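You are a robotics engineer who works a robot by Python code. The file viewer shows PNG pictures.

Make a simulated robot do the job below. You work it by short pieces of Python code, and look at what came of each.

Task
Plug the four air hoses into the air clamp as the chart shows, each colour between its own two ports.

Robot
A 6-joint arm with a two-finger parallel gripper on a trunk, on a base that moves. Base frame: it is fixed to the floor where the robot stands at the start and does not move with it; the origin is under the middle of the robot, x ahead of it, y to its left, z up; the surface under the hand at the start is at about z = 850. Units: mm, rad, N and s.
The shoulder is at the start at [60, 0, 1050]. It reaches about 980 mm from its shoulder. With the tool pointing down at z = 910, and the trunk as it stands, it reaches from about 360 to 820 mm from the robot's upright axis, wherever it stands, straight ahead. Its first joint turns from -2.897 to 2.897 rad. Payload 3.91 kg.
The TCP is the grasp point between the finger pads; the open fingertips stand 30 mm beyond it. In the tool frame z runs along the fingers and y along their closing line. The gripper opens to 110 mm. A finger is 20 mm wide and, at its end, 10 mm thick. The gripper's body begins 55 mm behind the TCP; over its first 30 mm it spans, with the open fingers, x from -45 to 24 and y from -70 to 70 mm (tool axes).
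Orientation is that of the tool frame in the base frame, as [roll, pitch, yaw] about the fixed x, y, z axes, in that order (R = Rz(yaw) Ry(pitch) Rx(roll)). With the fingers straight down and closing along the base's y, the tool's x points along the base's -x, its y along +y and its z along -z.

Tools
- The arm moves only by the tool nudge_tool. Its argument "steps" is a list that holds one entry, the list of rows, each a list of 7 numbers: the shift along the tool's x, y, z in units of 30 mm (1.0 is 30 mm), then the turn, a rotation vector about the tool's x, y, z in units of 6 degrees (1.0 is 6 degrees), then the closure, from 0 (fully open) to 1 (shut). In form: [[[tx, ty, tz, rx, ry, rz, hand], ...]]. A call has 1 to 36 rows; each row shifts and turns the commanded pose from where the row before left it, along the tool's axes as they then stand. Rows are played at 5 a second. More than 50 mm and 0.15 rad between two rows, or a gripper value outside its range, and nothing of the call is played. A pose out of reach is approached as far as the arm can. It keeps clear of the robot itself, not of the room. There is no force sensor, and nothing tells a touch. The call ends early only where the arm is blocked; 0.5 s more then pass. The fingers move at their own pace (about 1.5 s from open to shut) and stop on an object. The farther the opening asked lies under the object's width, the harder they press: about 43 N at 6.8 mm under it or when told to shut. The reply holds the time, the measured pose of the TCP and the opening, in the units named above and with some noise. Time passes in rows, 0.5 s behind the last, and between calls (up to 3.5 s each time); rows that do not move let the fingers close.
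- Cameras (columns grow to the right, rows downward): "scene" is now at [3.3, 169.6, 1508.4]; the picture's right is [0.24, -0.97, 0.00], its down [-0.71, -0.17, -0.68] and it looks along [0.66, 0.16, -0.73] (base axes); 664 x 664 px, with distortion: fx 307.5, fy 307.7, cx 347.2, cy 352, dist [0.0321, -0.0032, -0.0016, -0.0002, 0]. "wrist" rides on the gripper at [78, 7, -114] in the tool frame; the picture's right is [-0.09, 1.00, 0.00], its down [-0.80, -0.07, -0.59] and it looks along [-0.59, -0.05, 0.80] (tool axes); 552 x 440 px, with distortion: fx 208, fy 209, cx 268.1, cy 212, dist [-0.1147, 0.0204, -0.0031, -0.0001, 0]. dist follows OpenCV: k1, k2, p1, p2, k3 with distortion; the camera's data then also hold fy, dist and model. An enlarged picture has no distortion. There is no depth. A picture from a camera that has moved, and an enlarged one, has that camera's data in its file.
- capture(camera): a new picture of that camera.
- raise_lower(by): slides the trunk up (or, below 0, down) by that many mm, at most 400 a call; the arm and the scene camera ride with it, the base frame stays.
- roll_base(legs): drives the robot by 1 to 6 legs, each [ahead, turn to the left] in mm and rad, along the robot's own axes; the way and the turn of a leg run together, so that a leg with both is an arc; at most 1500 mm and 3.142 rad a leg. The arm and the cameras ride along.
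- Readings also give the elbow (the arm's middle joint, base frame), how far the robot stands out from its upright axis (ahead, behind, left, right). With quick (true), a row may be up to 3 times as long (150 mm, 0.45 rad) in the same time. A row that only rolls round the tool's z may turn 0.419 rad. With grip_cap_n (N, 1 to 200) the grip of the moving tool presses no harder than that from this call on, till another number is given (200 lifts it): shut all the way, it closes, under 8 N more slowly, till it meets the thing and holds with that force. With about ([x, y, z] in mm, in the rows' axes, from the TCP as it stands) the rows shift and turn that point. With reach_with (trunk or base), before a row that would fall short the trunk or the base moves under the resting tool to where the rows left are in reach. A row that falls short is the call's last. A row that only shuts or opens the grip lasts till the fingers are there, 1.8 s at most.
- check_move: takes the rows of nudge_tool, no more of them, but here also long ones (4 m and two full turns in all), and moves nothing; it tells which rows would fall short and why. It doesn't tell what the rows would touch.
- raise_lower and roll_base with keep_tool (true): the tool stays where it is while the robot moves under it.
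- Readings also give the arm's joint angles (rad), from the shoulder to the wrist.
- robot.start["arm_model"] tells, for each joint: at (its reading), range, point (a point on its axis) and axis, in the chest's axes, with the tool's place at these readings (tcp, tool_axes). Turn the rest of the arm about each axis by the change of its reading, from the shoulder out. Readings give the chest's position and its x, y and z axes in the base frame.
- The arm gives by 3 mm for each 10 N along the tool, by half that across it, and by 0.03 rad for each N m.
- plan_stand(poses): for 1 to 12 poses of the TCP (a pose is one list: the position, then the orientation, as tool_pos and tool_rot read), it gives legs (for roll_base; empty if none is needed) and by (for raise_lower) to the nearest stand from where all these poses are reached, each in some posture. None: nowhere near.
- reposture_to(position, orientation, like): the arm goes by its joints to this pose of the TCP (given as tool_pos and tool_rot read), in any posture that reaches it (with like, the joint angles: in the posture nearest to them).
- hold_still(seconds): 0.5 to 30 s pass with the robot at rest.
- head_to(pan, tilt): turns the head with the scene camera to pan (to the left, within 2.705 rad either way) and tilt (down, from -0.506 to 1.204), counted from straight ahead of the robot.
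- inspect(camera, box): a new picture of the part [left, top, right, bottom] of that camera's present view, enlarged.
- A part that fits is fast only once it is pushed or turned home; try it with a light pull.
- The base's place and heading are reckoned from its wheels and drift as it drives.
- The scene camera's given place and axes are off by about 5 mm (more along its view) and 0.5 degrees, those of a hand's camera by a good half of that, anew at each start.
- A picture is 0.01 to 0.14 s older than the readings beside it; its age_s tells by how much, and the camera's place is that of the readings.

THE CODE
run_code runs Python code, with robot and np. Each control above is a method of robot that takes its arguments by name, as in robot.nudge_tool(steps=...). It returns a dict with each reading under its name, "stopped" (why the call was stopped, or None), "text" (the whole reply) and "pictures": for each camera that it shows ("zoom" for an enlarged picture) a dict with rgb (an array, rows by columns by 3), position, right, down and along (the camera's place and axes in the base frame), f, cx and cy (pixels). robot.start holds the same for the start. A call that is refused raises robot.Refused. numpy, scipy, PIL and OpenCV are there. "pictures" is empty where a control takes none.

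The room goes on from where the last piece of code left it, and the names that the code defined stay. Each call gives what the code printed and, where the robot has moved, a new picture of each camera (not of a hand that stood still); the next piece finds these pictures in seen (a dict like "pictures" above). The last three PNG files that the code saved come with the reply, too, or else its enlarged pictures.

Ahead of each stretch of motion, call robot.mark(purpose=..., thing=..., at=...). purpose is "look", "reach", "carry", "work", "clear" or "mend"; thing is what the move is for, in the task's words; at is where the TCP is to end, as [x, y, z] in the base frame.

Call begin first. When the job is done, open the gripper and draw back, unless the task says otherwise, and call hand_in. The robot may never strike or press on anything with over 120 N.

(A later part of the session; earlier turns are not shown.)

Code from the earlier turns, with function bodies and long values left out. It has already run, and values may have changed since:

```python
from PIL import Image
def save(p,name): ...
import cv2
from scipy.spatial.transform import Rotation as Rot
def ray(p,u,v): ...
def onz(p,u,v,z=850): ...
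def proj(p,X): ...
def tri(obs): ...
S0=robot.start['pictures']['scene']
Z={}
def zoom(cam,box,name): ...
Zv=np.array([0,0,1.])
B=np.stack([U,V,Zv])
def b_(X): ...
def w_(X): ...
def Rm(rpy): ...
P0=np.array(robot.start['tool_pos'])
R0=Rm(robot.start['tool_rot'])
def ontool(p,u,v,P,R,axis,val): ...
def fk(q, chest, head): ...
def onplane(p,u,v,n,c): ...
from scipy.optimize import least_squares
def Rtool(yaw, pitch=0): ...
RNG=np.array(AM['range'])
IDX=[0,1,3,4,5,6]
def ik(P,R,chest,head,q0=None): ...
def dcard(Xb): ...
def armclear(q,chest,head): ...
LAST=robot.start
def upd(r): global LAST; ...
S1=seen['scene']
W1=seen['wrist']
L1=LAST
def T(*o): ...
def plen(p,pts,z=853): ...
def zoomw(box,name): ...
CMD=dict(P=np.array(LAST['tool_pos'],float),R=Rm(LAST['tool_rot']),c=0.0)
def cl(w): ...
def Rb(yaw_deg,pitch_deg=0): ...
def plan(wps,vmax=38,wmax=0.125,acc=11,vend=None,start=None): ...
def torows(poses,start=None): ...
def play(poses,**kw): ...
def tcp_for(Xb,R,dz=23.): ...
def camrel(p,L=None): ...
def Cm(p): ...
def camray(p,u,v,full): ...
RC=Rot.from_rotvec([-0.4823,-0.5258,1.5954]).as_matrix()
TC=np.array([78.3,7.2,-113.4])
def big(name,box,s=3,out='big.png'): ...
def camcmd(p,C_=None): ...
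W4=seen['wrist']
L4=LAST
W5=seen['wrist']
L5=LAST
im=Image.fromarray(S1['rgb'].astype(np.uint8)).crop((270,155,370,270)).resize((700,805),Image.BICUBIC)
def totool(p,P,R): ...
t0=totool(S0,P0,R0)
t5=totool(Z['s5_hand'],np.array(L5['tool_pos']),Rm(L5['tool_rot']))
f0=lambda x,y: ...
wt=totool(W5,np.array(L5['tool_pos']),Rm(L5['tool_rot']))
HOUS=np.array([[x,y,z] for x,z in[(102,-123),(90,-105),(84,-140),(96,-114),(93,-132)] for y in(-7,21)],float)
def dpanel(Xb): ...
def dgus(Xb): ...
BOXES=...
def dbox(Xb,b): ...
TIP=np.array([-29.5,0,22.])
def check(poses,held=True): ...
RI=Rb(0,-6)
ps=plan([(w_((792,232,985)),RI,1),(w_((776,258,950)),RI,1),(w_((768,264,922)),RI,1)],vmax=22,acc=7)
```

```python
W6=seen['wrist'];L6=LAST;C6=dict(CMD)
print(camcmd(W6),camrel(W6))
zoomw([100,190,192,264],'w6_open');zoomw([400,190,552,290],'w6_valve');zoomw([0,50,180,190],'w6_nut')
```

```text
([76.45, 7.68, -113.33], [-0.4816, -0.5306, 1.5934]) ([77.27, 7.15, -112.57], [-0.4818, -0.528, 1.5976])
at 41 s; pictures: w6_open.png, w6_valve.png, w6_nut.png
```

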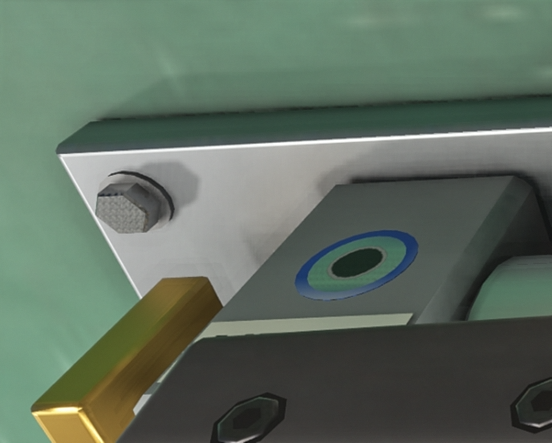

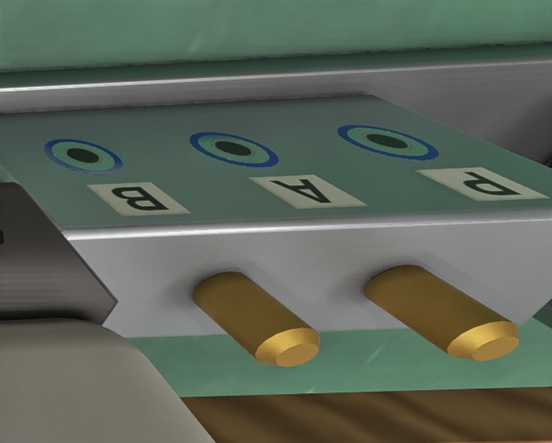

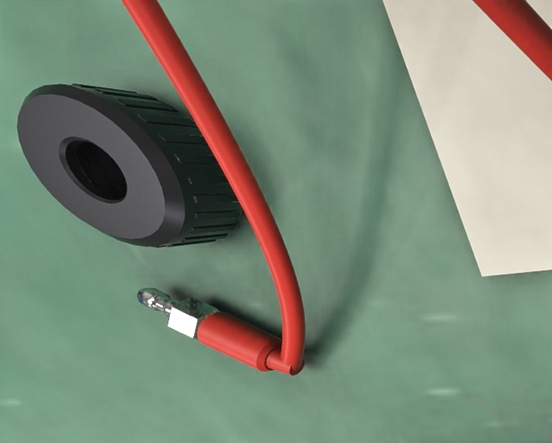

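```python
def disc(name,u,v,rad=40,show=False):
    im=Z[name]['rgb'].astype(np.float32);g=cv2.GaussianBlur(im[...,1],(0,0),0.7)
    s=6;x0,y0=max(0,int(u-rad)),max(0,int(v-rad));sub=cv2.resize(g[y0:int(v+rad),x0:int(u+rad)],None,fx=s,fy=s,interpolation=cv2.INTER_CUBIC)
    c=(int((u-x0+.5)*s),int((v-y0+.5)*s));lo=np.median(sub[c[1]-6:c[1]+6,c[0]-12:c[0]+12])
    res=[]
    for th in(12,18,24):
        n,lab=cv2.connectedComponents((sub<lo+th).astype(np.uint8));m=(lab==lab[c[1],c[0]]).astype(np.uint8)
        cn=max(cv2.findContours(m,cv2.RETR_EXTERNAL,cv2.CHAIN_APPROX_NONE)[0],key=len);(ex,ey),(a,b),an=cv2.fitEllipse(cn)
        res.append((x0+(ex+.5)/s-.5,y0+(ey+.5)/s-.5,max(a,b)/s,min(a,b)/s))
    if show: print(name,np.round(res,1).tolist())
    return res[1][:2]
OBS=[]
def ob(pt,view,name,uv,sig=1.0):
    p=Z[name] if isinstance(name,str) else name
    o,d=ray(p,*uv);OBS.append((pt,view,Cm(VIEW[view]['full']).T@d,sig/p['f']))
VIEW={}
def addview(n,full,L=None,C=None):
    Ps=[np.array(full['position'],float)];Rs=[Cm(full)]
    if L is not None:
        R=Rm(L['tool_rot']);Ps.append(np.array(L['tool_pos'])+R@TC);Rs.append(R@RC)
    VIEW[n]=dict(full=full,P=np.mean(Ps,0),R=Rot.from_matrix(Rs).mean().as_matrix(),k=len(Ps))
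for n,f,L in[('1',W1,L1),('4',W4,L4),('5',W5,L5),('6',W6,L6)]: addview(n,f,L)
for pt,vw,nm,uv in [('OPEN','1','w1_cyl',(153,210)),('SHUT','1','w1_cyl',(326,203)),('A','1','fR110',(301,147)),('P','1','fR110',(392,142)),('OPEN','5','w5_open',(340,219)),('SHUT','5','w5_shut',(257,190)),('SHUT','6','w6_c',(310,395)),('OPEN','6','w6_open',(357,262)),('B','6','w6_valve',(83,156)),('A','6','w6_valve',(233,149)),('P','6','w6_valve',(387,141))]:
    ob(pt,vw,nm,disc(nm,*uv,show=True),0.5)
for pt,vw,nm,uv in [('B','5','w5_valve',(136,190)),('A','5','w5_valve',(245,183)),('P','5','w5_valve',(356,176)),('bolt','1','w1_cyl',(62,200)),('bolt','4','w4_card',(12,302)),('bolt','5','w5_open',(92,215)),('bolt','6','w6_open',(121,212)),('foot','5','w5_nut',(431,323)),('foot','6','w6_nut',(482,276)),('foot','4','w4_card',(61,209)),('sil1','5','w5_valve',(290,286)),('sil1','6','w6_valve',(296,355)),('sil2','5','w5_valve',(425,276)),('sil2','6','w6_valve',(494,349)),('pc','5','w5_open',(37,166)),('pc','6','w6_open',(58,154)),('pc','1','w1_cyl',(42,183)),('nut','5','w5_nut',(180,219)),('nut','6','w6_nut',(94,170)),('vtop','1','fR110',(478,175)),('vtop','4','w4_card',(437,196)),('vtop','5','w5_valve',(525,196)),('cardTR','1','w1_cyl',(120,182)),('cardTR','4','w4_card',(201,80))]:
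    ob(pt,vw,nm,uv,1.2)
def bundle(same=(),verbose=True,free=True):
    vs=sorted({o[1] for o in OBS});pts=sorted({o[0] for o in OBS});X0=[]
    for p in pts:
        A=np.eye(3)*1e-9;b=np.zeros(3)
        for pt,vw,d,s in OBS:
            if pt==p: dd=VIEW[vw]['R']@d;M=np.eye(3)-np.outer(dd,dd);A+=M;b+=M@VIEW[vw]['P']
        X0.append(np.linalg.solve(A,b))
    nv=len(vs)
    def unpack(x):
        Rc=Rot.from_rotvec(x[:3]/1000).as_matrix();out={}
        for i,v in enumerate(vs):
            y=x[6+6*i:12+6*i];V_=VIEW[v];out[v]=(V_['P']+y[:3]+V_['R']@x[3:6],V_['R']@Rot.from_rotvec(y[3:]/1000).as_matrix()@Rc)
        return out,dict(zip(pts,x[6+6*nv:].reshape(-1,3)))
    def res(x):
        cams,X=unpack(x);r=[x[:3]/4,x[3:6]/1.5]
        for i,v in enumerate(vs):
            k=np.sqrt(VIEW[v]['k']);r+=[x[6+6*i:9+6*i]/0.8*k,x[9+6*i:12+6*i]/2.5*k]
        for pt,vw,d,s in OBS:
            P,R=cams[vw];c=R.T@(X[pt]-P);r.append((c/np.linalg.norm(c)-d)/s)
        for a,b in same: r.append([(X[a][2]-X[b][2])/0.15])
        return np.concatenate(r)
    s=least_squares(res,np.r_[np.zeros(6+6*nv),np.ravel(X0)]);cams,X=unpack(s.x)
    if verbose:
        print('cost',round(2*s.cost,1),'n',len(OBS),'mount',s.x[:6].round(1))
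        for i,v in enumerate(vs):print(' view',v,s.x[6+6*i:12+6*i].round(1))
        for p in pts:print(' ',p,b_(X[p]).round(1))
    return cams,X,s
cams,X,s=bundle()
def intool(cam,Xw): return TC+RC@(cam[1].T@(Xw-cam[0]))
print('SHUT in tool',intool(cams['6'],X['SHUT']).round(2))
```

```text
w1_cyl [[152.8, 210.2, 10.7, 4.1], [152.8, 210.2, 11.3, 4.6], [152.8, 210.2, 11.7, 5.0]]
w1_cyl [[326.4, 201.6, 11.2, 4.4], [326.3, 201.6, 11.8, 4.8], [326.3, 201.6, 12.3, 5.2]]
fR110 [[299.8, 146.0, 15.9, 5.5], [299.8, 146.0, 16.5, 5.9], [299.7, 146.0, 17.0, 6.4]]
fR110 [[392.0, 141.5, 16.6, 5.2], [392.0, 141.5, 17.2, 5.8], [392.0, 141.5, 17.7, 6.2]]
w5_open [[339.4, 217.9, 36.7, 9.8], [339.5, 217.8, 37.5, 10.4], [339.5, 217.8, 38.3, 11.0]]
w5_shut [[256.4, 190.2, 38.3, 9.5], [256.4, 190.2, 39.3, 10.0], [256.4, 190.2, 40.2, 10.6]]
w6_c [[310.1, 394.6, 53.9, 30.7], [310.0, 394.6, 54.5, 31.2], [310.0, 394.6, 55.0, 31.7]]
w6_open [[356.6, 262.4, 52.2, 21.7], [356.6, 262.3, 52.7, 22.1], [356.6, 262.4, 53.2, 22.6]]
w6_valve [[82.3, 155.0, 32.1, 11.0], [82.3, 155.0, 32.7, 11.5], [82.3, 155.0, 33.2, 11.9]]
w6_valve [[232.6, 147.9, 36.5, 10.0], [232.7, 147.9, 37.1, 10.5], [232.7, 147.9, 37.7, 10.9]]
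w6_valve [[386.5, 140.7, 41.3, 9.0], [386.5, 140.7, 42.1, 9.5], [386.5, 140.7, 42.8, 9.9]]
cost 11.7 n 35 mount [ 0.1  0.4  0.8 -0.1 -0.1 -0. ]
 view 1 [-0.  -0.   0.  -0.2 -0.2 -0. ]
 view 4 [-0.1  0.1  0.   0.6  0.3 -0.2]
 view 5 [ 0.3  0.1 -0.  -0.4 -0.7  0.5]
 view 6 [-0.2 -0.1 -0.   0.1  0.7 -0.1]
  A [815.  451.  892.8]
  B [814.5 406.4 892.3]
  OPEN [809.8 155.7 892.6]
  P [815.7 496.  892.9]
  SHUT [811.6 265.8 892.9]
  bolt [811.6  94.  867.6]
  cardTR [ 685.4  164.3 1115.7]
  foot [725.2 164.3 852.4]
  nut [684.2  72.6 872.7]
  pc [800.8  81.9 861.6]
  sil1 [836.7 425.9 949.8]
  sil2 [835.9 469.3 951.1]
  vtop [818.6 522.4 926.3]
SHUT in tool [-45.1   1.5  25. ]
at 41 s; pictures: none, as the robot has not moved
```

```python
def toolray(name,u,v,full):
    return RC@camray(Z[name],u,v,full)
def tool_at_z(name,u,v,full,z):
    d=toolray(name,u,v,full);return TC+d*(z-TC[2])/d[2]
print('nipple bulb',tool_at_z('w6_c',290,324,W6,22.5).round(2),'hex',[tool_at_z('w6_c',*q,W6,z).round(2).tolist() for q,z in[((254,230),18),((312,226),18),((257,284),17.2),((316,280),17.2)]],'sleeve',[tool_at_z('w6_c',*q,W6,26).round(2).tolist() for q in[(212,68),(326,60)]])
YAWI=-0.85
RI=Rb(YAWI,-6);AX=-RI[:,0]*np.cos(np.radians(6))+RI[:,2]*np.sin(np.radians(-6));print(B@AX)
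TIP=np.array([-29.6,0.25,22.0])
def shift_to(port_tool,tip,gap,Rn):
    # new commanded TCP so that the tip stands 'gap' before the port
    port=CMD['P']+CMD['R']@port_tool
    return port-AX*gap-Rn@tip
pt=intool(cams['6'],X['SHUT'])
Pn=shift_to(pt,TIP,3.0,RI);print(b_(Pn),b_(CMD['P']))
ps=plan([(Pn,RI,1)],vmax=8,acc=5);check(ps)
r=play(ps)
PB2=[222,165,314,239]
zoomw(PB2,'w7_c')
```

```text
nipple bulb [-29.5  -0.2  22.5] hex [[-10.15, -3.35, 18.0], [-10.18, 4.11, 18.0], [-18.2, -3.73, 17.2], [-18.22, 4.06, 17.2]] sleeve [[9.16, -6.84, 26.0], [9.02, 7.38, 26.0]]
[ 1. -0.  0.]
[780.1 265.7 917.4] [768. 264. 922.]
n 3 ik 0.0 | card: forearm axis 98 cam 23 body 51 | fixture: body 41 fingers/plug 0 wrist axis-chart 98 | joint margin 0.83 q end [-0.2, 0.86, 0.0, 1.7, 0.04, 0.68, 0.19]
t 42.1 stopped None tcp(b) [782.6 266.  919. ] rpy [-3.138, -0.103, -2.919] w 13.2 q [-0.194, 0.864, 0.0, 1.696, 0.03, 0.684, 0.199] chest(b) [ 192.8  147.7 1179.8] base [156.5, 185.2, 0.248]
   rows 3 meas-cmd [2.4, 0.3, 1.6] [0.0038, -0.0017, -0.0019]
at 42 s; pictures: scene, wrist, w7_c.png
```

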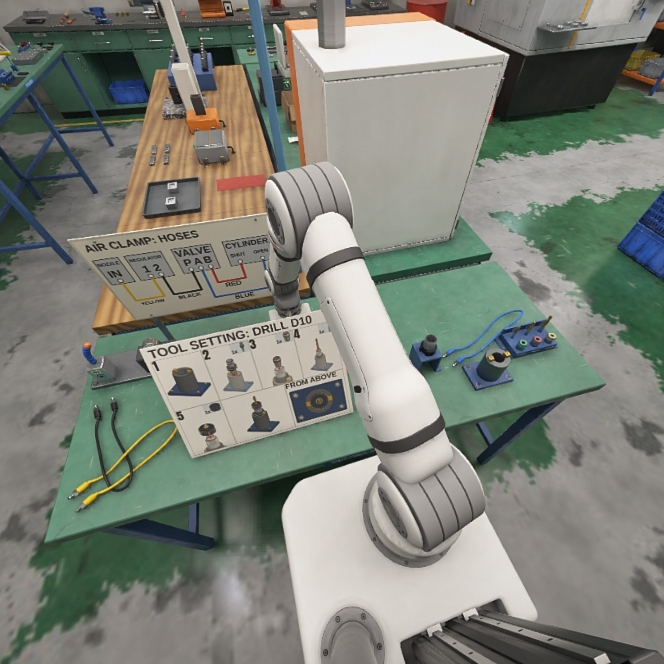

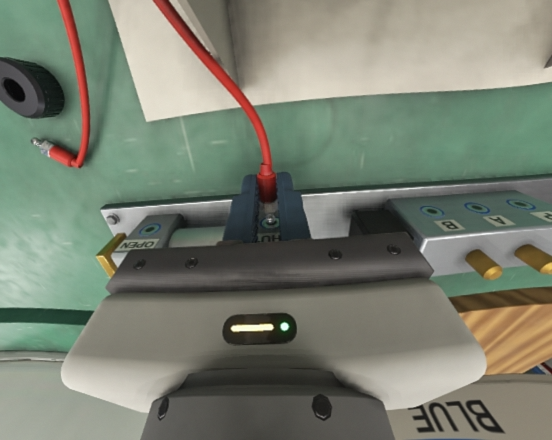

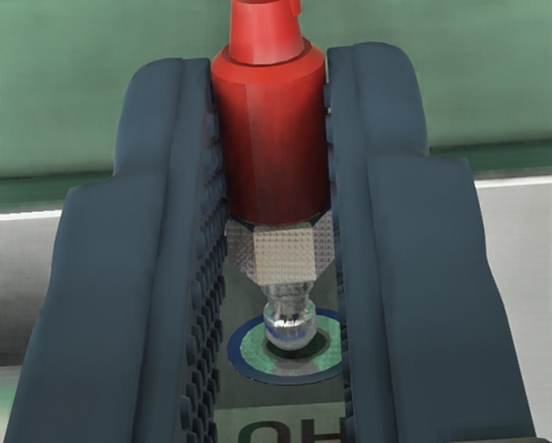

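```python
W7=seen['wrist'];L7=LAST
zoomw([95,185,187,259],'w7_open');zoomw([400,180,552,290],'w7_valve')
def ringfit(name,u,v,rad=80,excl=None,save_as=None):
    im=Z[name]['rgb'].astype(np.float32);bl=cv2.GaussianBlur(im[...,2]-im[...,1],(0,0),0.8)
    H,Wd=bl.shape;pts=[]
    from scipy.ndimage import map_coordinates
    for a in np.linspace(0,2*np.pi,180,endpoint=False):
        t=np.arange(8,rad,0.2);xs=u+t*np.cos(a);ys=v+t*np.sin(a)
        pr=map_coordinates(bl,[ys,xs],order=1,mode='nearest');k=pr.argmax()
        if pr[k]<22: continue
        j=k
        while j<len(t)-1 and pr[j]>0.5*pr[k]-3:j+=1
        if j<len(t)-1 and (excl is None or not excl(xs[j],ys[j])):pts.append((xs[j],ys[j]))
    pts=np.array(pts,np.float32)
    for it in range(3):
        (ex,ey),(a,b),an=cv2.fitEllipse(pts);c,s_=np.cos(np.radians(an)),np.sin(np.radians(an));d=pts-[ex,ey]
        rr=np.hypot((d[:,0]*c+d[:,1]*s_)/(a/2),(-d[:,0]*s_+d[:,1]*c)/(b/2));pts=pts[np.abs(rr-1)<max(0.015,2*np.std(rr))]
    return (ex,ey,a,b,an),pts
for nm,u,v in[('w6_c',310,395),('w7_c',292,347),('w6_open',357,262),('w5_shut',256,190)]:
    e,pts=ringfit(nm,u,v,excl=(lambda x,y:x>342) if nm.endswith('_c') else None);print(nm,np.round(e,1),len(pts),Z[nm]['f'])
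```

```text
w6_c [311.9 398.6  81.8 136.   87.8] 84 1234.3
w7_c [297.3 347.1  81.2 142.8  85.9] 40 1234.3
w6_open [355.8 264.9  58.  129.6  69.4] 143 1079.9
w5_shut [256.9 191.6  28.   95.8  90.5] 29 1167.8
at 42 s; pictures: w7_open.png, w7_valve.png
```

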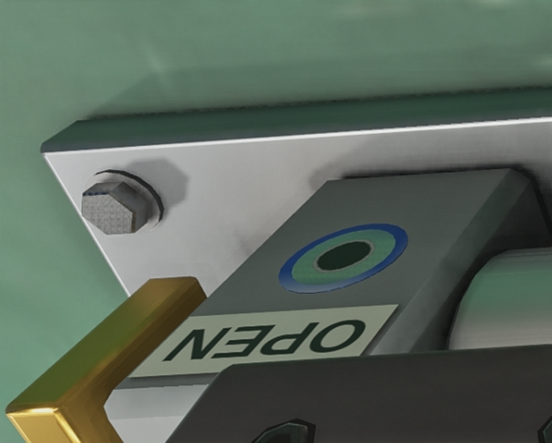

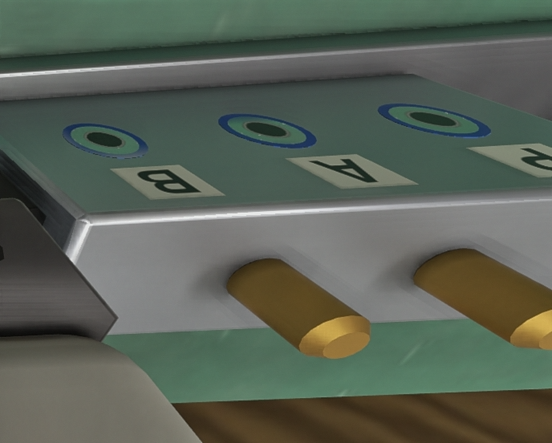

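```python
addview('7',W7,L7)
for pt,nm,uv in [('OPEN','w7_open',(343,255)),('B','w7_valve',(104,140)),('A','w7_valve',(266,130)),('P','w7_valve',(434,120))]: ob(pt,'7',nm,disc(nm,*uv),0.5)
for pt,nm,uv in [('bolt','w7_open',(107,212)),('pc','w7_open',(41,153)),('sil1','w7_valve',(345,346))]: ob(pt,'7',nm,uv,1.2)
cams,X,s=bundle(verbose=False)
pt=intool(cams['7'],X['SHUT']);print(2*s.cost,pt.round(2),b_(X['SHUT']))
def tool2px(name,full,Xt):
    d=Cm(full)@(RC.T@(np.array(Xt,float)-TC));return proj(Z[name],Z[name]['position']+d)[0]
print(tool2px('w7_c',W7,pt))
print('axis z at port x',25.2+0.105*pt[0])
big('w7_c',(200,200,380,420),4)
```

```text
13.682610186850855 [-32.5   0.3  21.9] [811.9 265.8 893.3]
[295.2 342.8]
axis z at port x 21.790622223236056
at 42 s; pictures: big.png
```

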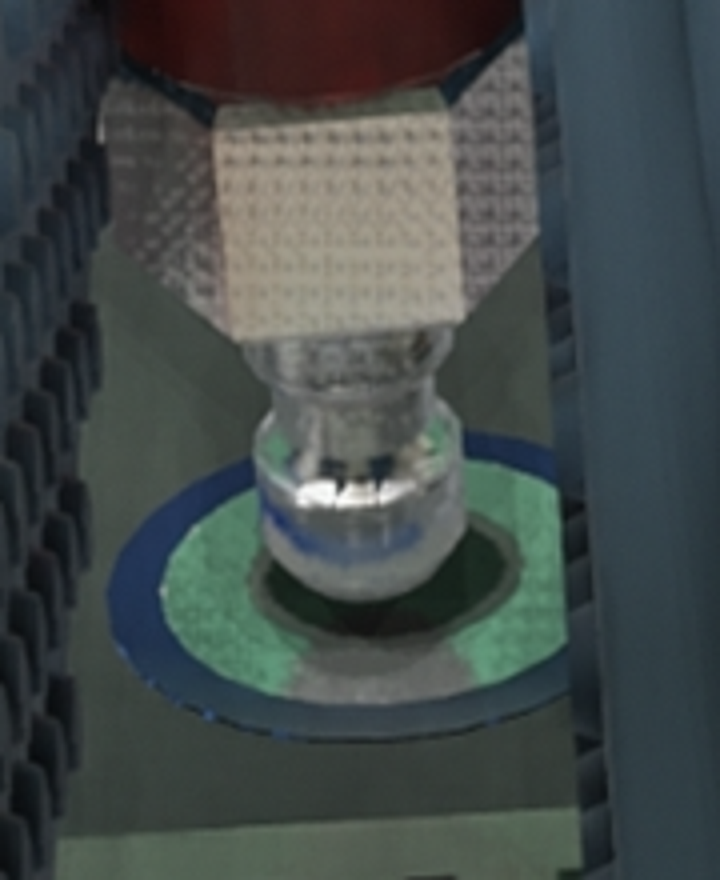

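```python
robot.mark(purpose='work',thing='red hose, push plug into CYLINDER SHUT',at=(CMD['P']+AX*16).tolist())
P=CMD['P']+RI[:,1]*0.45
r=play([(P+AX*d,RI,1) for d in(1.5,5,9,13,16,18)])
zoomw(PB2,'w8_c')
```

```text
t 43.6 stopped None tcp(b) [791.4 264.4 917.5] rpy [-3.136, -0.125, -2.916] w 13.2 q [-0.188, 0.894, 0.0, 1.635, 0.033, 0.738, 0.188] chest(b) [ 191.4  146.6 1180. ] base [156.5, 185.2, 0.248]
   rows 6 meas-cmd [-6.7, -1.5, 0.1] [0.0062, 0.0203, -0.005]
at 44 s; pictures: scene, wrist, w8_c.png
```

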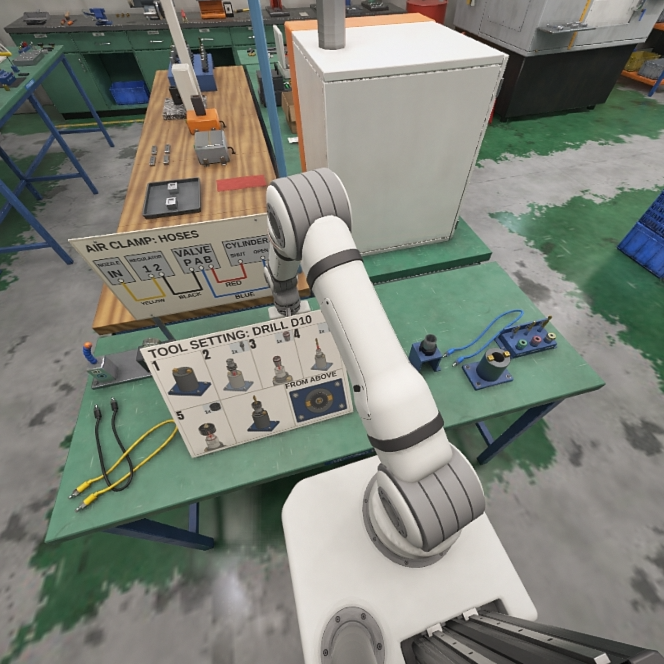

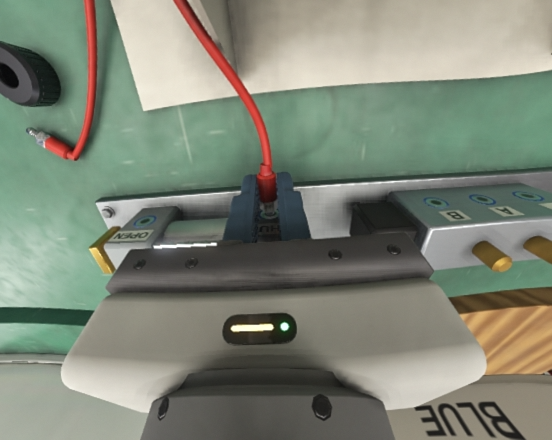

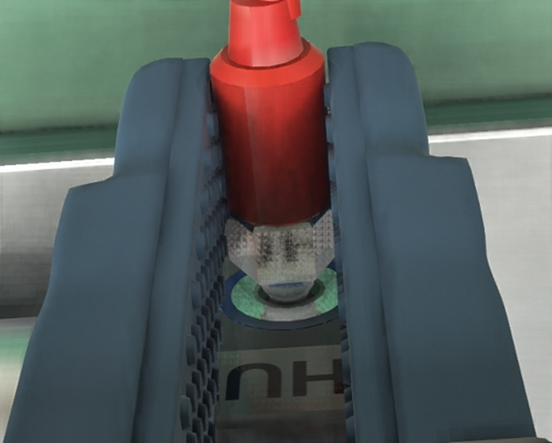

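```python
W8=seen['wrist'];L8=LAST
print(camcmd(W8),camrel(W8))
zoomw([90,180,182,254],'w8_open');zoomw([400,175,552,285],'w8_valve')
big('w8_c',(200,180,380,380),4)
```

```text
([81.65, 6.4, -114.28], [-0.4604, -0.5141, 1.5931]) ([77.26, 7.66, -113.4], [-0.4807, -0.5262, 1.5965])
at 44 s; pictures: w8_open.png, w8_valve.png, big.png
```

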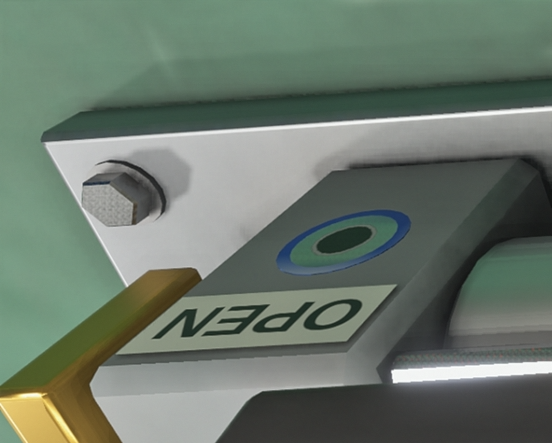

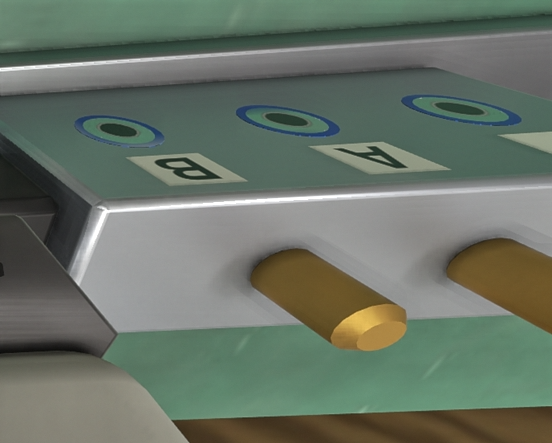

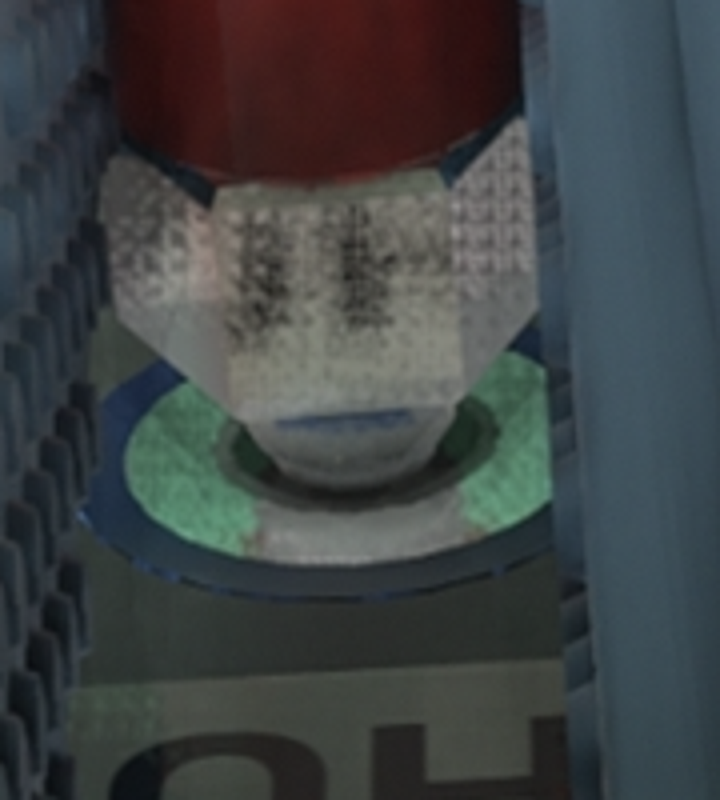

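```python
addview('8',W8,L8)
for pt_,nm,uv in [('OPEN','w8_open',(344,240)),('B','w8_valve',(119,130)),('A','w8_valve',(287,119)),('P','w8_valve',(461,109))]: ob(pt_,'8',nm,disc(nm,*uv),0.5)
for pt_,nm,uv in [('bolt','w8_open',(109,205)),('pc','w8_open',(43,142)),('sil1','w8_valve',(379,337))]: ob(pt_,'8',nm,uv,1.2)
cams,X,s=bundle(verbose=False)
for v in '678':
    Rt=cams[v][1]@RC.T;Pt=cams[v][0]-Rt@TC
    ax=B@Rt@np.array([-np.cos(np.radians(6)),0,-np.sin(np.radians(6))])
    print(v,intool(cams[v],X['SHUT']).round(2),'tcp',b_(Pt).round(1),'plug yaw/pitch deg',np.degrees(np.arctan2(ax[1],ax[0])).round(2),np.degrees(np.arcsin(ax[2])).round(2))
print(tool2px('w8_c',W8,intool(cams['8'],X['SHUT'])))
```

```text
6 [-45.    1.6  24.9] tcp [769.5 263.7 922.6] plug yaw/pitch deg 0.09 0.17
7 [-32.4   0.3  21.9] tcp [781.8 265.5 918.4] plug yaw/pitch deg -0.81 0.06
8 [-22.9   0.2  21.6] tcp [791.8 265.4 917.5] plug yaw/pitch deg -0.7 -1.16
[289.2 290.4]
at 44 s; pictures: none, as the robot has not moved
```

```python
piv=np.array([-23,0,22.]);Pp=CMD['P']+CMD['R']@piv
ps=[]
for k in(0.33,0.66,1,1):
    Rn=Rb(YAWI,-6+1.8*k);ps.append((Pp+AX*1.0*k-Zv*0.6*k-Rn@piv,Rn,1))
r=play(ps)
zoomw(PB2,'w9_c')
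```

```text
t 44.5 stopped None tcp(b) [793.4 266.1 917.5] rpy [-3.137, -0.095, -2.916] w 13.2 q [-0.19, 0.885, 0.0, 1.658, 0.024, 0.695, 0.197] chest(b) [ 191.3  146.5 1180.1] base [156.5, 185.2, 0.248]
   rows 4 meas-cmd [-5.0, 0.2, 1.3] [0.005, 0.0217, -0.005]
at 45 s; pictures: scene, wrist, w9_c.png
```

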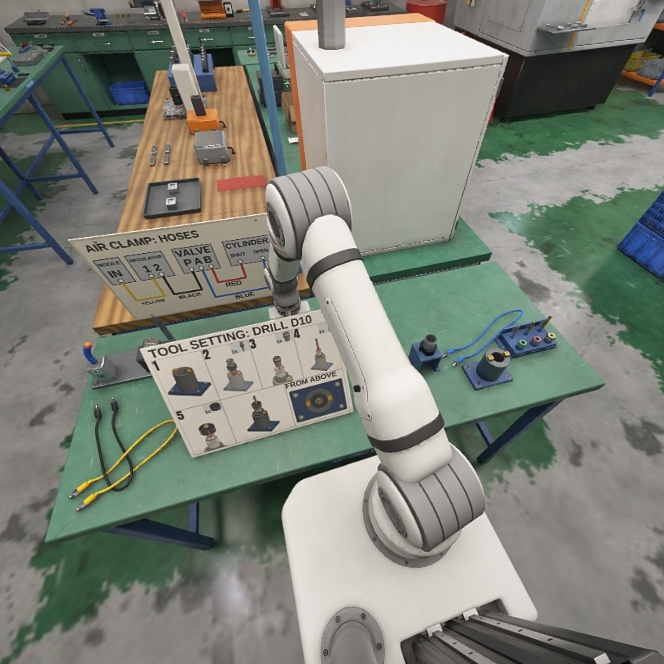

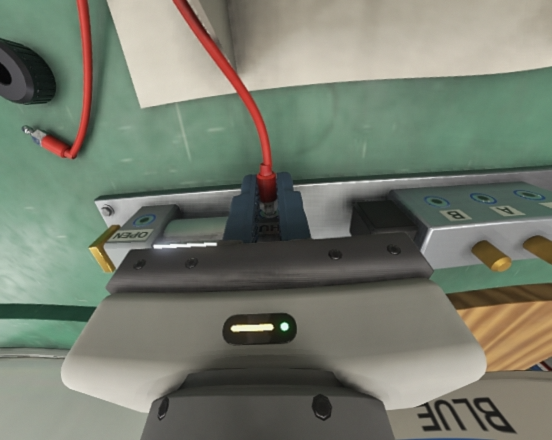

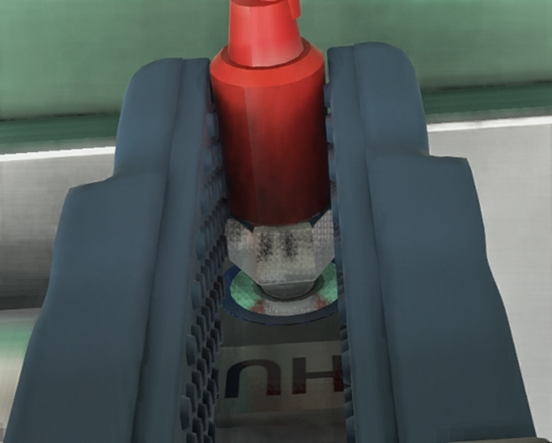

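```python
P=CMD['P'].copy();R=CMD['R'].copy()
r=play([(P+AX*d,R,1) for d in(1.5,3,4,4)])
zoomw(PB2,'w10_c')
```

```text
t 45.5 stopped None tcp(b) [796.2 266.9 916.6] rpy [-3.136, -0.091, -2.917] w 13.2 q [-0.19, 0.89, 0.0, 1.646, 0.024, 0.7, 0.199] chest(b) [ 191.3  146.4 1180. ] base [156.5, 185.2, 0.248]
   rows 4 meas-cmd [-6.2, 1.0, 0.4] [0.0059, 0.0177, -0.004]
at 45 s; pictures: scene, wrist, w10_c.png
```

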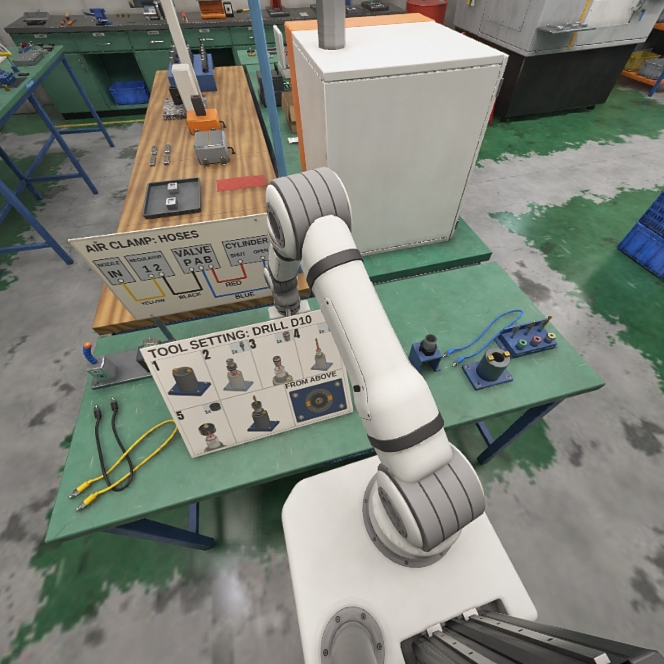

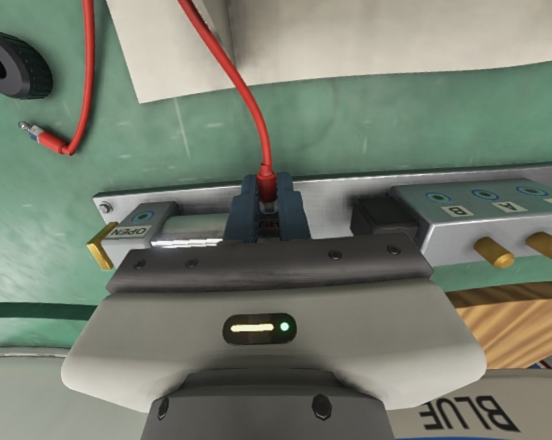

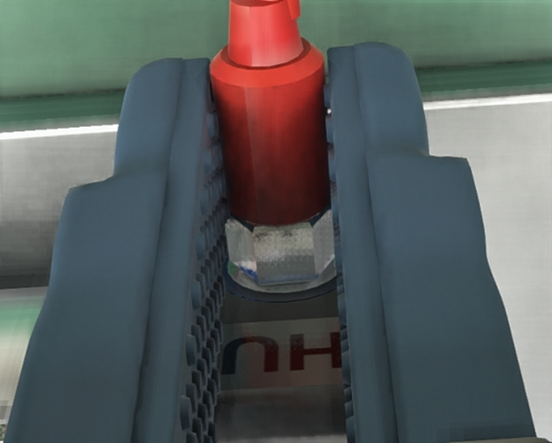

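```python
P=CMD['P'].copy();R=CMD['R'].copy()
r=play([(P+AX*d,R,1) for d in(1.3,2.5,2.5)])
zoomw(PB2,'w11_c')
def side(names,box,s=3,out='big.png'):
    ims=[Image.fromarray(Z[n]['rgb'].astype(np.uint8)).crop(box) for n in names];w,h=ims[0].size
    o=Image.new('RGB',(w*s*len(ims),h*s))
    for i,m in enumerate(ims):o.paste(m.resize((w*s,h*s),Image.BICUBIC),(i*w*s,0))
    o.save(out)
side(['w9_c','w10_c','w11_c'],(210,200,350,410))
```

```text
t 46.1 stopped None tcp(b) [797.2 265.1 917.2] rpy [-3.137, -0.095, -2.915] w 13.2 q [-0.188, 0.894, 0.0, 1.637, 0.024, 0.707, 0.197] chest(b) [ 190.2  146.6 1179.5] base [156.5, 185.2, 0.248]
   rows 3 meas-cmd [-7.7, -0.7, 1.0] [0.0051, 0.0217, -0.006]
at 46 s; pictures: scene, wrist, w11_c.png, big.png
```

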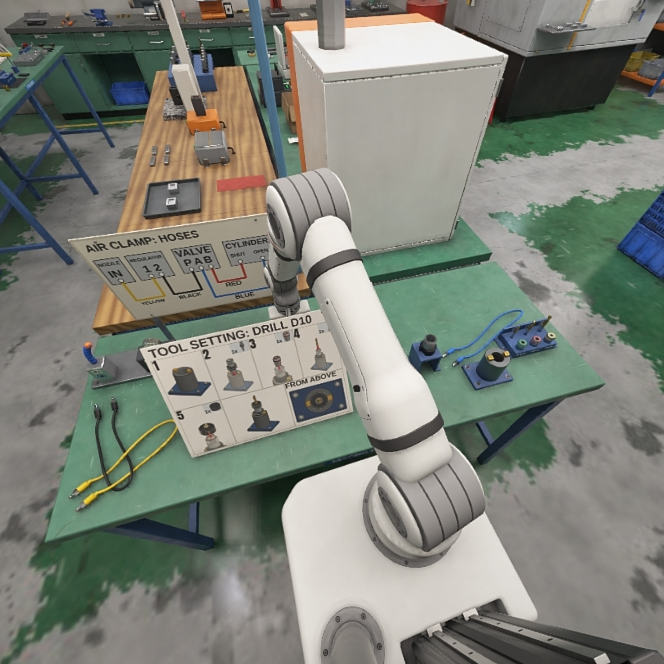

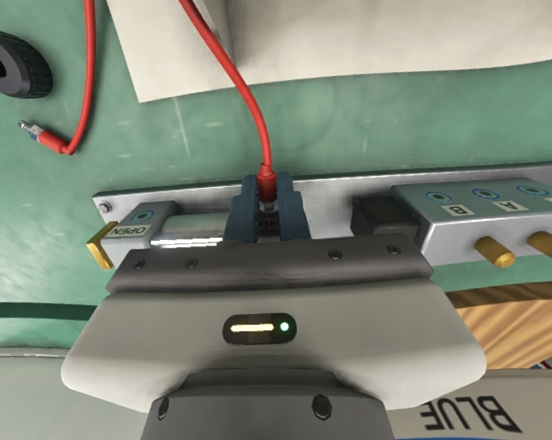

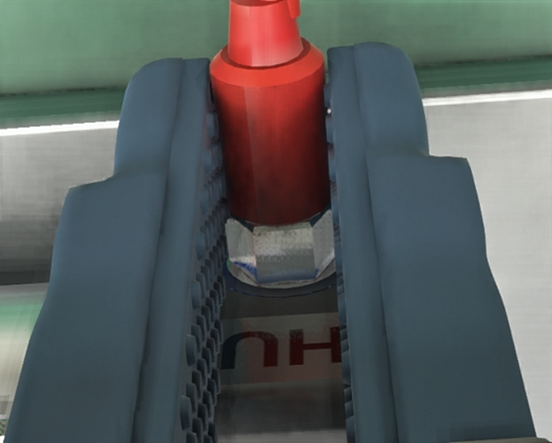

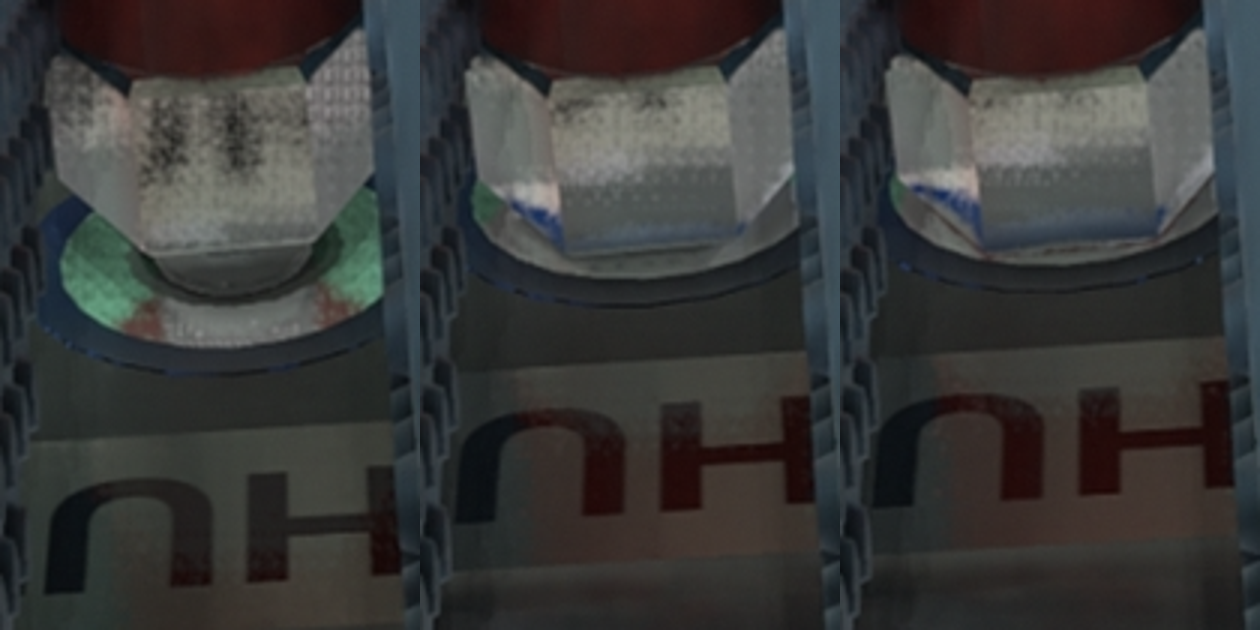

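```python
def seatmove(dlist,p0,p1,piv=np.array([-18,0,22.]),c=1):
    Pp=CMD['P']+CMD['R']@piv;ps=[];n=len(dlist)
    for i,d in enumerate(dlist):
        k=min(1,abs(d)/max(abs(x) for x in dlist));Rn=Rb(YAWI,p0+(p1-p0)*k);ps.append((Pp+AX*d-Rn@piv,Rn,c))
    return ps
r=play(seatmove([-4,-9,-12.5,-12.5],-4.2,-6.2))
zoomw(PB2,'w12_c');side(['w11_c','w12_c'],(210,200,350,410))
W12=seen.get('wrist')
```

```text
t 47.2 stopped None tcp(b) [797.3 265.  917.3] rpy [3.139, -0.103, -2.918] w 13.2 q [-0.187, 0.887, 0.0, 1.646, 0.037, 0.709, 0.187] chest(b) [ 194.2  147.9 1178.7] base [156.6, 185.2, 0.248]
   rows 4 meas-cmd [4.1, -1.0, 0.6] [-0.0023, -0.0052, -0.0029]
at 47 s; pictures: scene, wrist, w12_c.png, big.png
```

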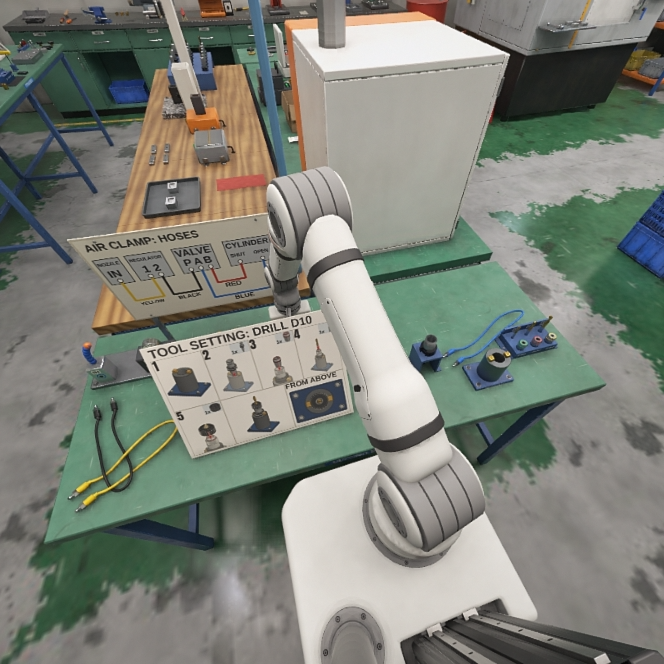

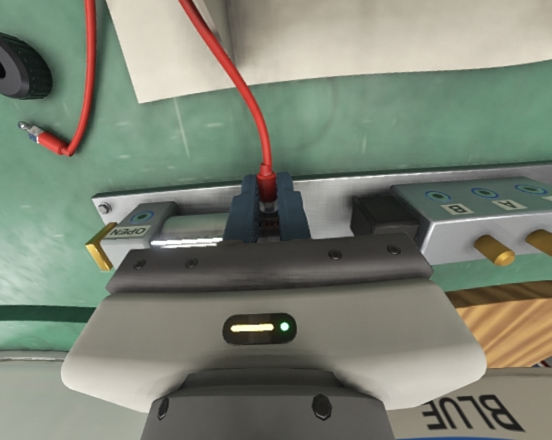

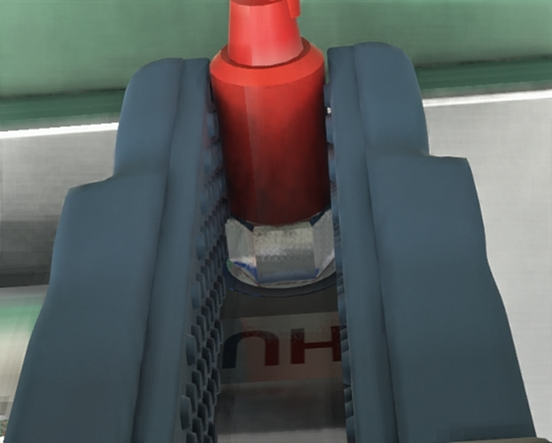

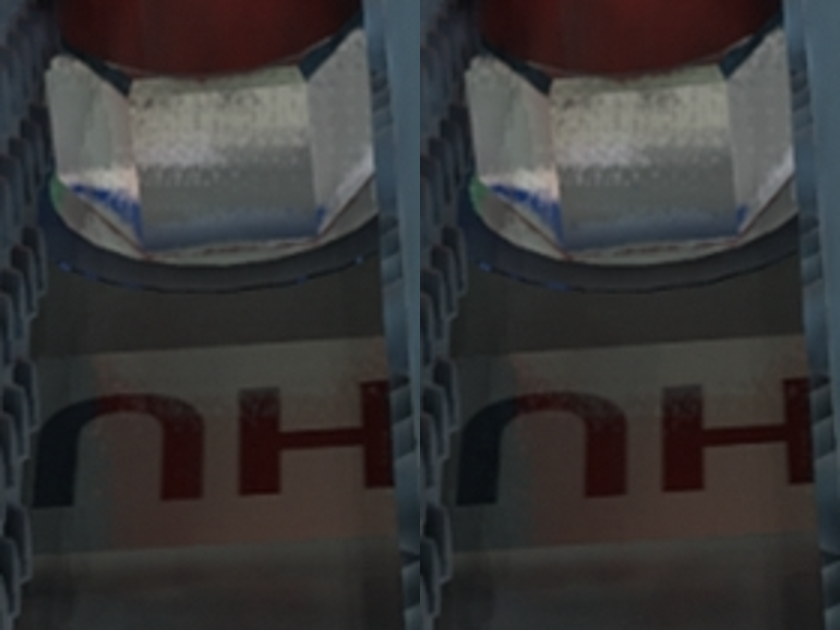

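```python
W12=seen['wrist'];L12=LAST
a=zoomw([0,100,110,185],'w12_p2')
zoom('scene',[330,330,410,410],'s12')
p=Z['w6_nut']
print('from w6: tip',b_(onz(p,140,293,857)),'rear',b_(onz(p,268,357,857)))
print('nut',T((p,94,170),(Z['w5_nut'],180,219)), 'nut rim',[b_(onz(p,*q,871)) for q in[(20,115),(183,228),(150,246),(45,87)]])
```

```text
from w6: tip [719.9  41.6 857. ] rear [746.   73.9 857. ]
nut (array([684.2,  72.8, 873.2]), [0.8, 0.8]) nut rim [array([670.5,  59.8, 871. ]), array([701.6,  86.6, 871. ]), array([705.6,  72.5, 871. ]), array([665.3,  72.2, 871. ])]
at 47 s; pictures: w12_p2.png, s12.png
```

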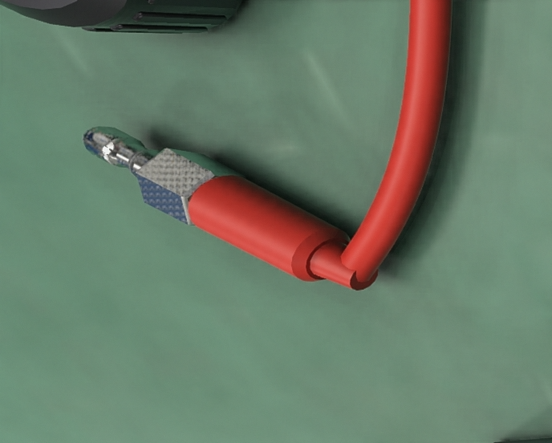

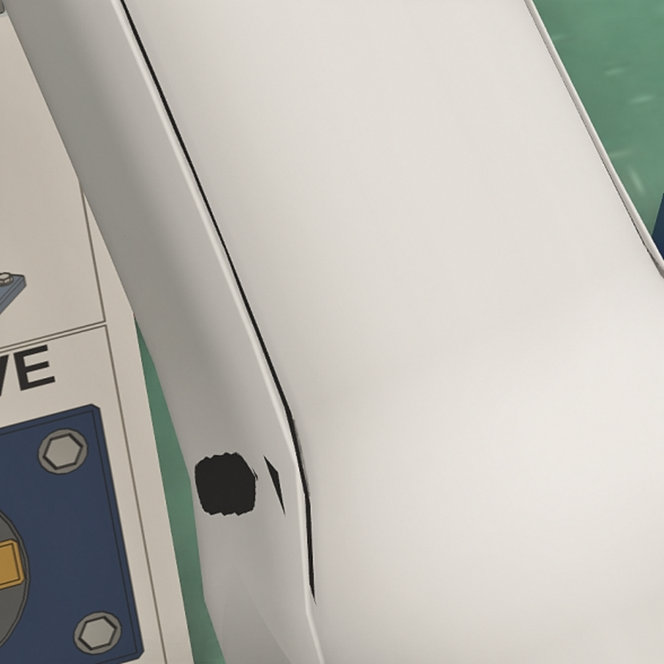

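```python
p=Z['w12_p2']
tip=b_(onz(p,88,137,857));rear=b_(onz(p,325,260,857));d=tip-rear;yaw=np.degrees(np.arctan2(d[1],d[0]));print(tip,rear,np.linalg.norm(d),yaw)
print('hose',[b_(onz(p,*q,856)) for q in[(362,275),(405,200),(425,120),(432,10)]])
G=rear+d/np.linalg.norm(d)*11;Rg=Rb(yaw,-6)
robot.mark(purpose='clear',thing='red hose, first plug',at=w_((800,262,975)).tolist())
ps=seatmove([2.5],-6.2,-6);P,R,_=ps[-1];ps+=[(P,R,cl(28))]
st=dict(P=P,R=R,c=cl(28))
ps2=plan([(w_((797,265,950)),R,cl(28)),(w_((802,240,988)),Rb(-15,-6),cl(28)),(w_((785,130,985)),Rb(-75,-6),cl(28)),(tcp_for(G+[0,0,55],Rg,24),Rg,cl(28))],start=st)
check(ps2,held=False)
r=play(ps)
robot.mark(purpose='reach',thing='red hose, second plug',at=tcp_for(G,Rg,24).tolist())
r=play(ps2)
zoomw([222,135,314,209],'w13')
```

```text
[721.   40.4 857. ] [749.7  73.9 857. ] 44.1599163512012 -130.56804725199922
hose [array([753.8,  79.2, 856. ]), array([739.5,  99.1, 856. ]), array([725. , 112.9, 856. ]), array([706.9, 125.9, 856. ])]
n 23 ik 0.0 | card: forearm axis 113 cam 29 body 57 | fixture: body 22 fingers/plug 1 wrist axis-chart 78 | joint margin 0.58 q end [0.22, 0.71, 0.0, 1.98, 0.23, 0.41, 1.85]
t 47.8 stopped None tcp(b) [797.8 265.8 917.4] rpy [3.139, -0.103, -2.918] w 28.3 q [-0.187, 0.888, 0.0, 1.642, 0.037, 0.712, 0.187] chest(b) [ 192.9  148.  1180.1] base [156.5, 185.2, 0.248]
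   rows 2 meas-cmd [2.2, -0.2, 0.7] [-0.0023, -0.0017, -0.0029]
t 52.9 stopped None tcp(b) [740.8  62.1 938.2] rpy [-3.14, -0.106, 1.098] w 28.3 q [0.229, 0.714, 0.0, 1.976, 0.237, 0.412, 1.852] chest(b) [ 192.8  148.  1180. ] base [156.5, 185.2, 0.248]
   rows 23 meas-cmd [-0.1, -1.6, 2.3] [0.0016, 0.0013, 0.0002]
at 53 s; pictures: scene, wrist, w13.png
```

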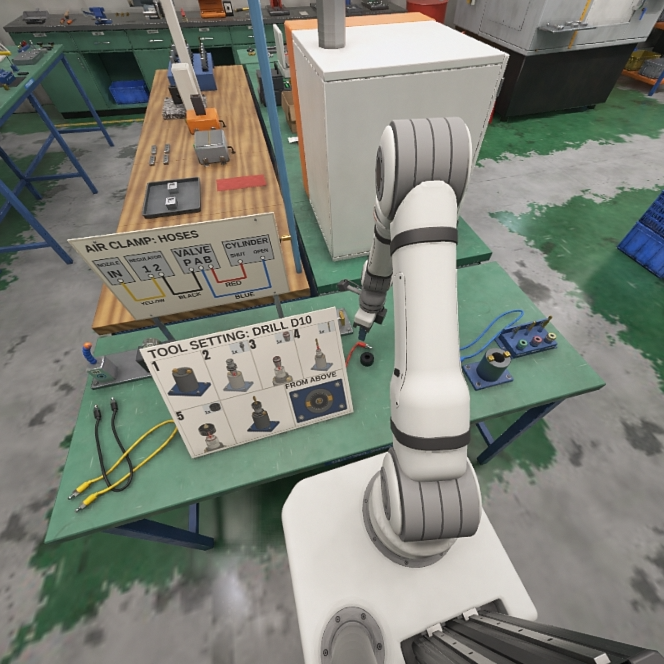

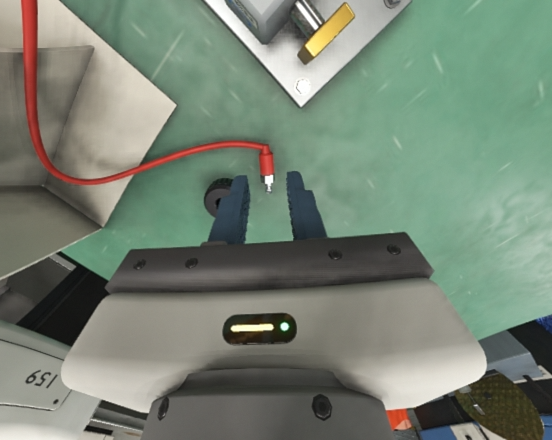

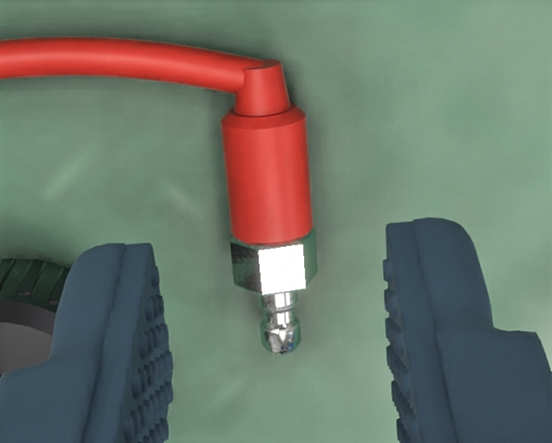

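```python
def plugfit(name,full,L,sl,sr,bulb,z=857.):
    # sl, sr: the sleeve's rear corners; bulb: centre of the nipple's bulb. Uses the mean of the camera's pose and the reading.
    addview('tmp',full,L);Vw=VIEW.pop('tmp')
    def hit(q,zz):
        d=Vw['R']@camray(Z[name],*q,full);return Vw['P']+d*(zz-Vw['P'][2])/d[2]
    a,b,t=hit(sl,z),hit(sr,z),hit(bulb,z);m=(a+b)/2;d=t-m;n=np.linalg.norm(d);d/=n
    g=m+d*9.2;db=B@d;yaw=np.degrees(np.arctan2(db[1],db[0]))
    Rt=Vw['R']@RC.T;Pt=Vw['P']-Rt@TC
    print('sleeve width %.2f (14.2) length %.2f (38.8)'%(np.linalg.norm(a-b),n),'grasp',b_(g).round(1),'yaw %.1f'%yaw,'hand is off its command by',(B@(Pt-CMD['P'])).round(1))
    return b_(g),yaw,B@(Pt-CMD['P'])
W13=seen['wrist']
G,yaw,off=plugfit('w13',W13,LAST,(222,124),(306,120),(280,334))
```

```text
sleeve width 13.86 (14.2) length 38.27 (38.8) grasp [741.5  66.  857. ] yaw -131.6 hand is off its command by [-0.2 -1.1  1.9]
at 53 s; pictures: none, as the robot has not moved
```

```python
BOXES.update(sil=(828,845,417,478,850,953),sol=(818,862,335,385,850,918),cyl=(811,872,135,290,850,926),valve=(814,872,380,525,850,927))
TIP=np.array([-32.5,0.0,21.0])
PORT={k:X[k].copy() for k in('OPEN','SHUT','B','A','P')};print({k:b_(v).round(1).tolist() for k,v in PORT.items()})
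def grasp(G,yaw,off,pitch=-6,w=28,zc=880.8):
    Rg=Rb(yaw,pitch);P=tcp_for(G,Rg,24);Pb=b_(P)-off*np.array([0.8,0.8,0]);Pb[2]=zc-np.clip(off[2],0,2.5);P=w_(Pb)
    ps=plan([(P,Rg,cl(w))],vmax=22,acc=7);check(ps,held=False)
    return play(ps+[(P,Rg,cl(w)),(P,Rg,1.0)])
r=grasp(G,yaw,off)
zoomw(PB2,'r2_grip')
RI=Rb(YAWI,-6)
def pre(port,gap,R=None,dz=0): 
    R=RI if R is None else R
    return port-AX*gap-R@TIP+Zv*dz-w_((1.5,0,1.0))
if 12<r['width']<15:
    Pe=pre(PORT['B'],12);e=b_(Pe)
    ps=plan([(w_((742,66,925)),Rb(-125,-6),1),(w_((778,120,975)),Rb(-70,-6),1),(w_((802,235,985)),Rb(-12,-6),1),(w_((795,340,975)),RI,1),(w_((776,395,942)),RI,1),(Pe,RI,1)],vmax=34,acc=8)
    o=check(ps);print(e)
```

```text
{'OPEN': [809.8, 155.3, 893.3], 'SHUT': [811.8, 265.2, 893.3], 'B': [814.5, 405.4, 892.8], 'A': [815.3, 450.5, 892.8], 'P': [816.1, 495.5, 892.9]}
n 6 ik 0.0 | card: forearm axis 115 cam 110 body 73 | fixture: body 80 fingers/plug 37 wrist axis-chart 255 | joint margin 0.59 q end [0.22, 0.84, 0.0, 1.96, 0.31, 0.3, 1.8]
t 55.2 stopped None tcp(b) [742.   64.7 881. ] rpy [3.14, -0.108, 1.081] w 12.4 q [0.223, 0.838, 0.0, 1.955, 0.314, 0.307, 1.794] chest(b) [ 192.6  148.2 1180. ] base [156.5, 185.2, 0.248]
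   rows 8 meas-cmd [2.0, -0.3, 2.1] [-0.0016, 0.0033, -0.0001]
n 28 ik 0.0 | card: forearm axis 94 cam 24 body 67 | fixture: body 14 fingers/plug 5 wrist axis-chart 77 | joint margin 0.60 q end [-0.43, 0.93, 0.0, 1.56, 0.07, 0.75, 0.41]
[770.9 406.1 916.1]
at 55 s; pictures: scene, wrist, r2_grip.png
```

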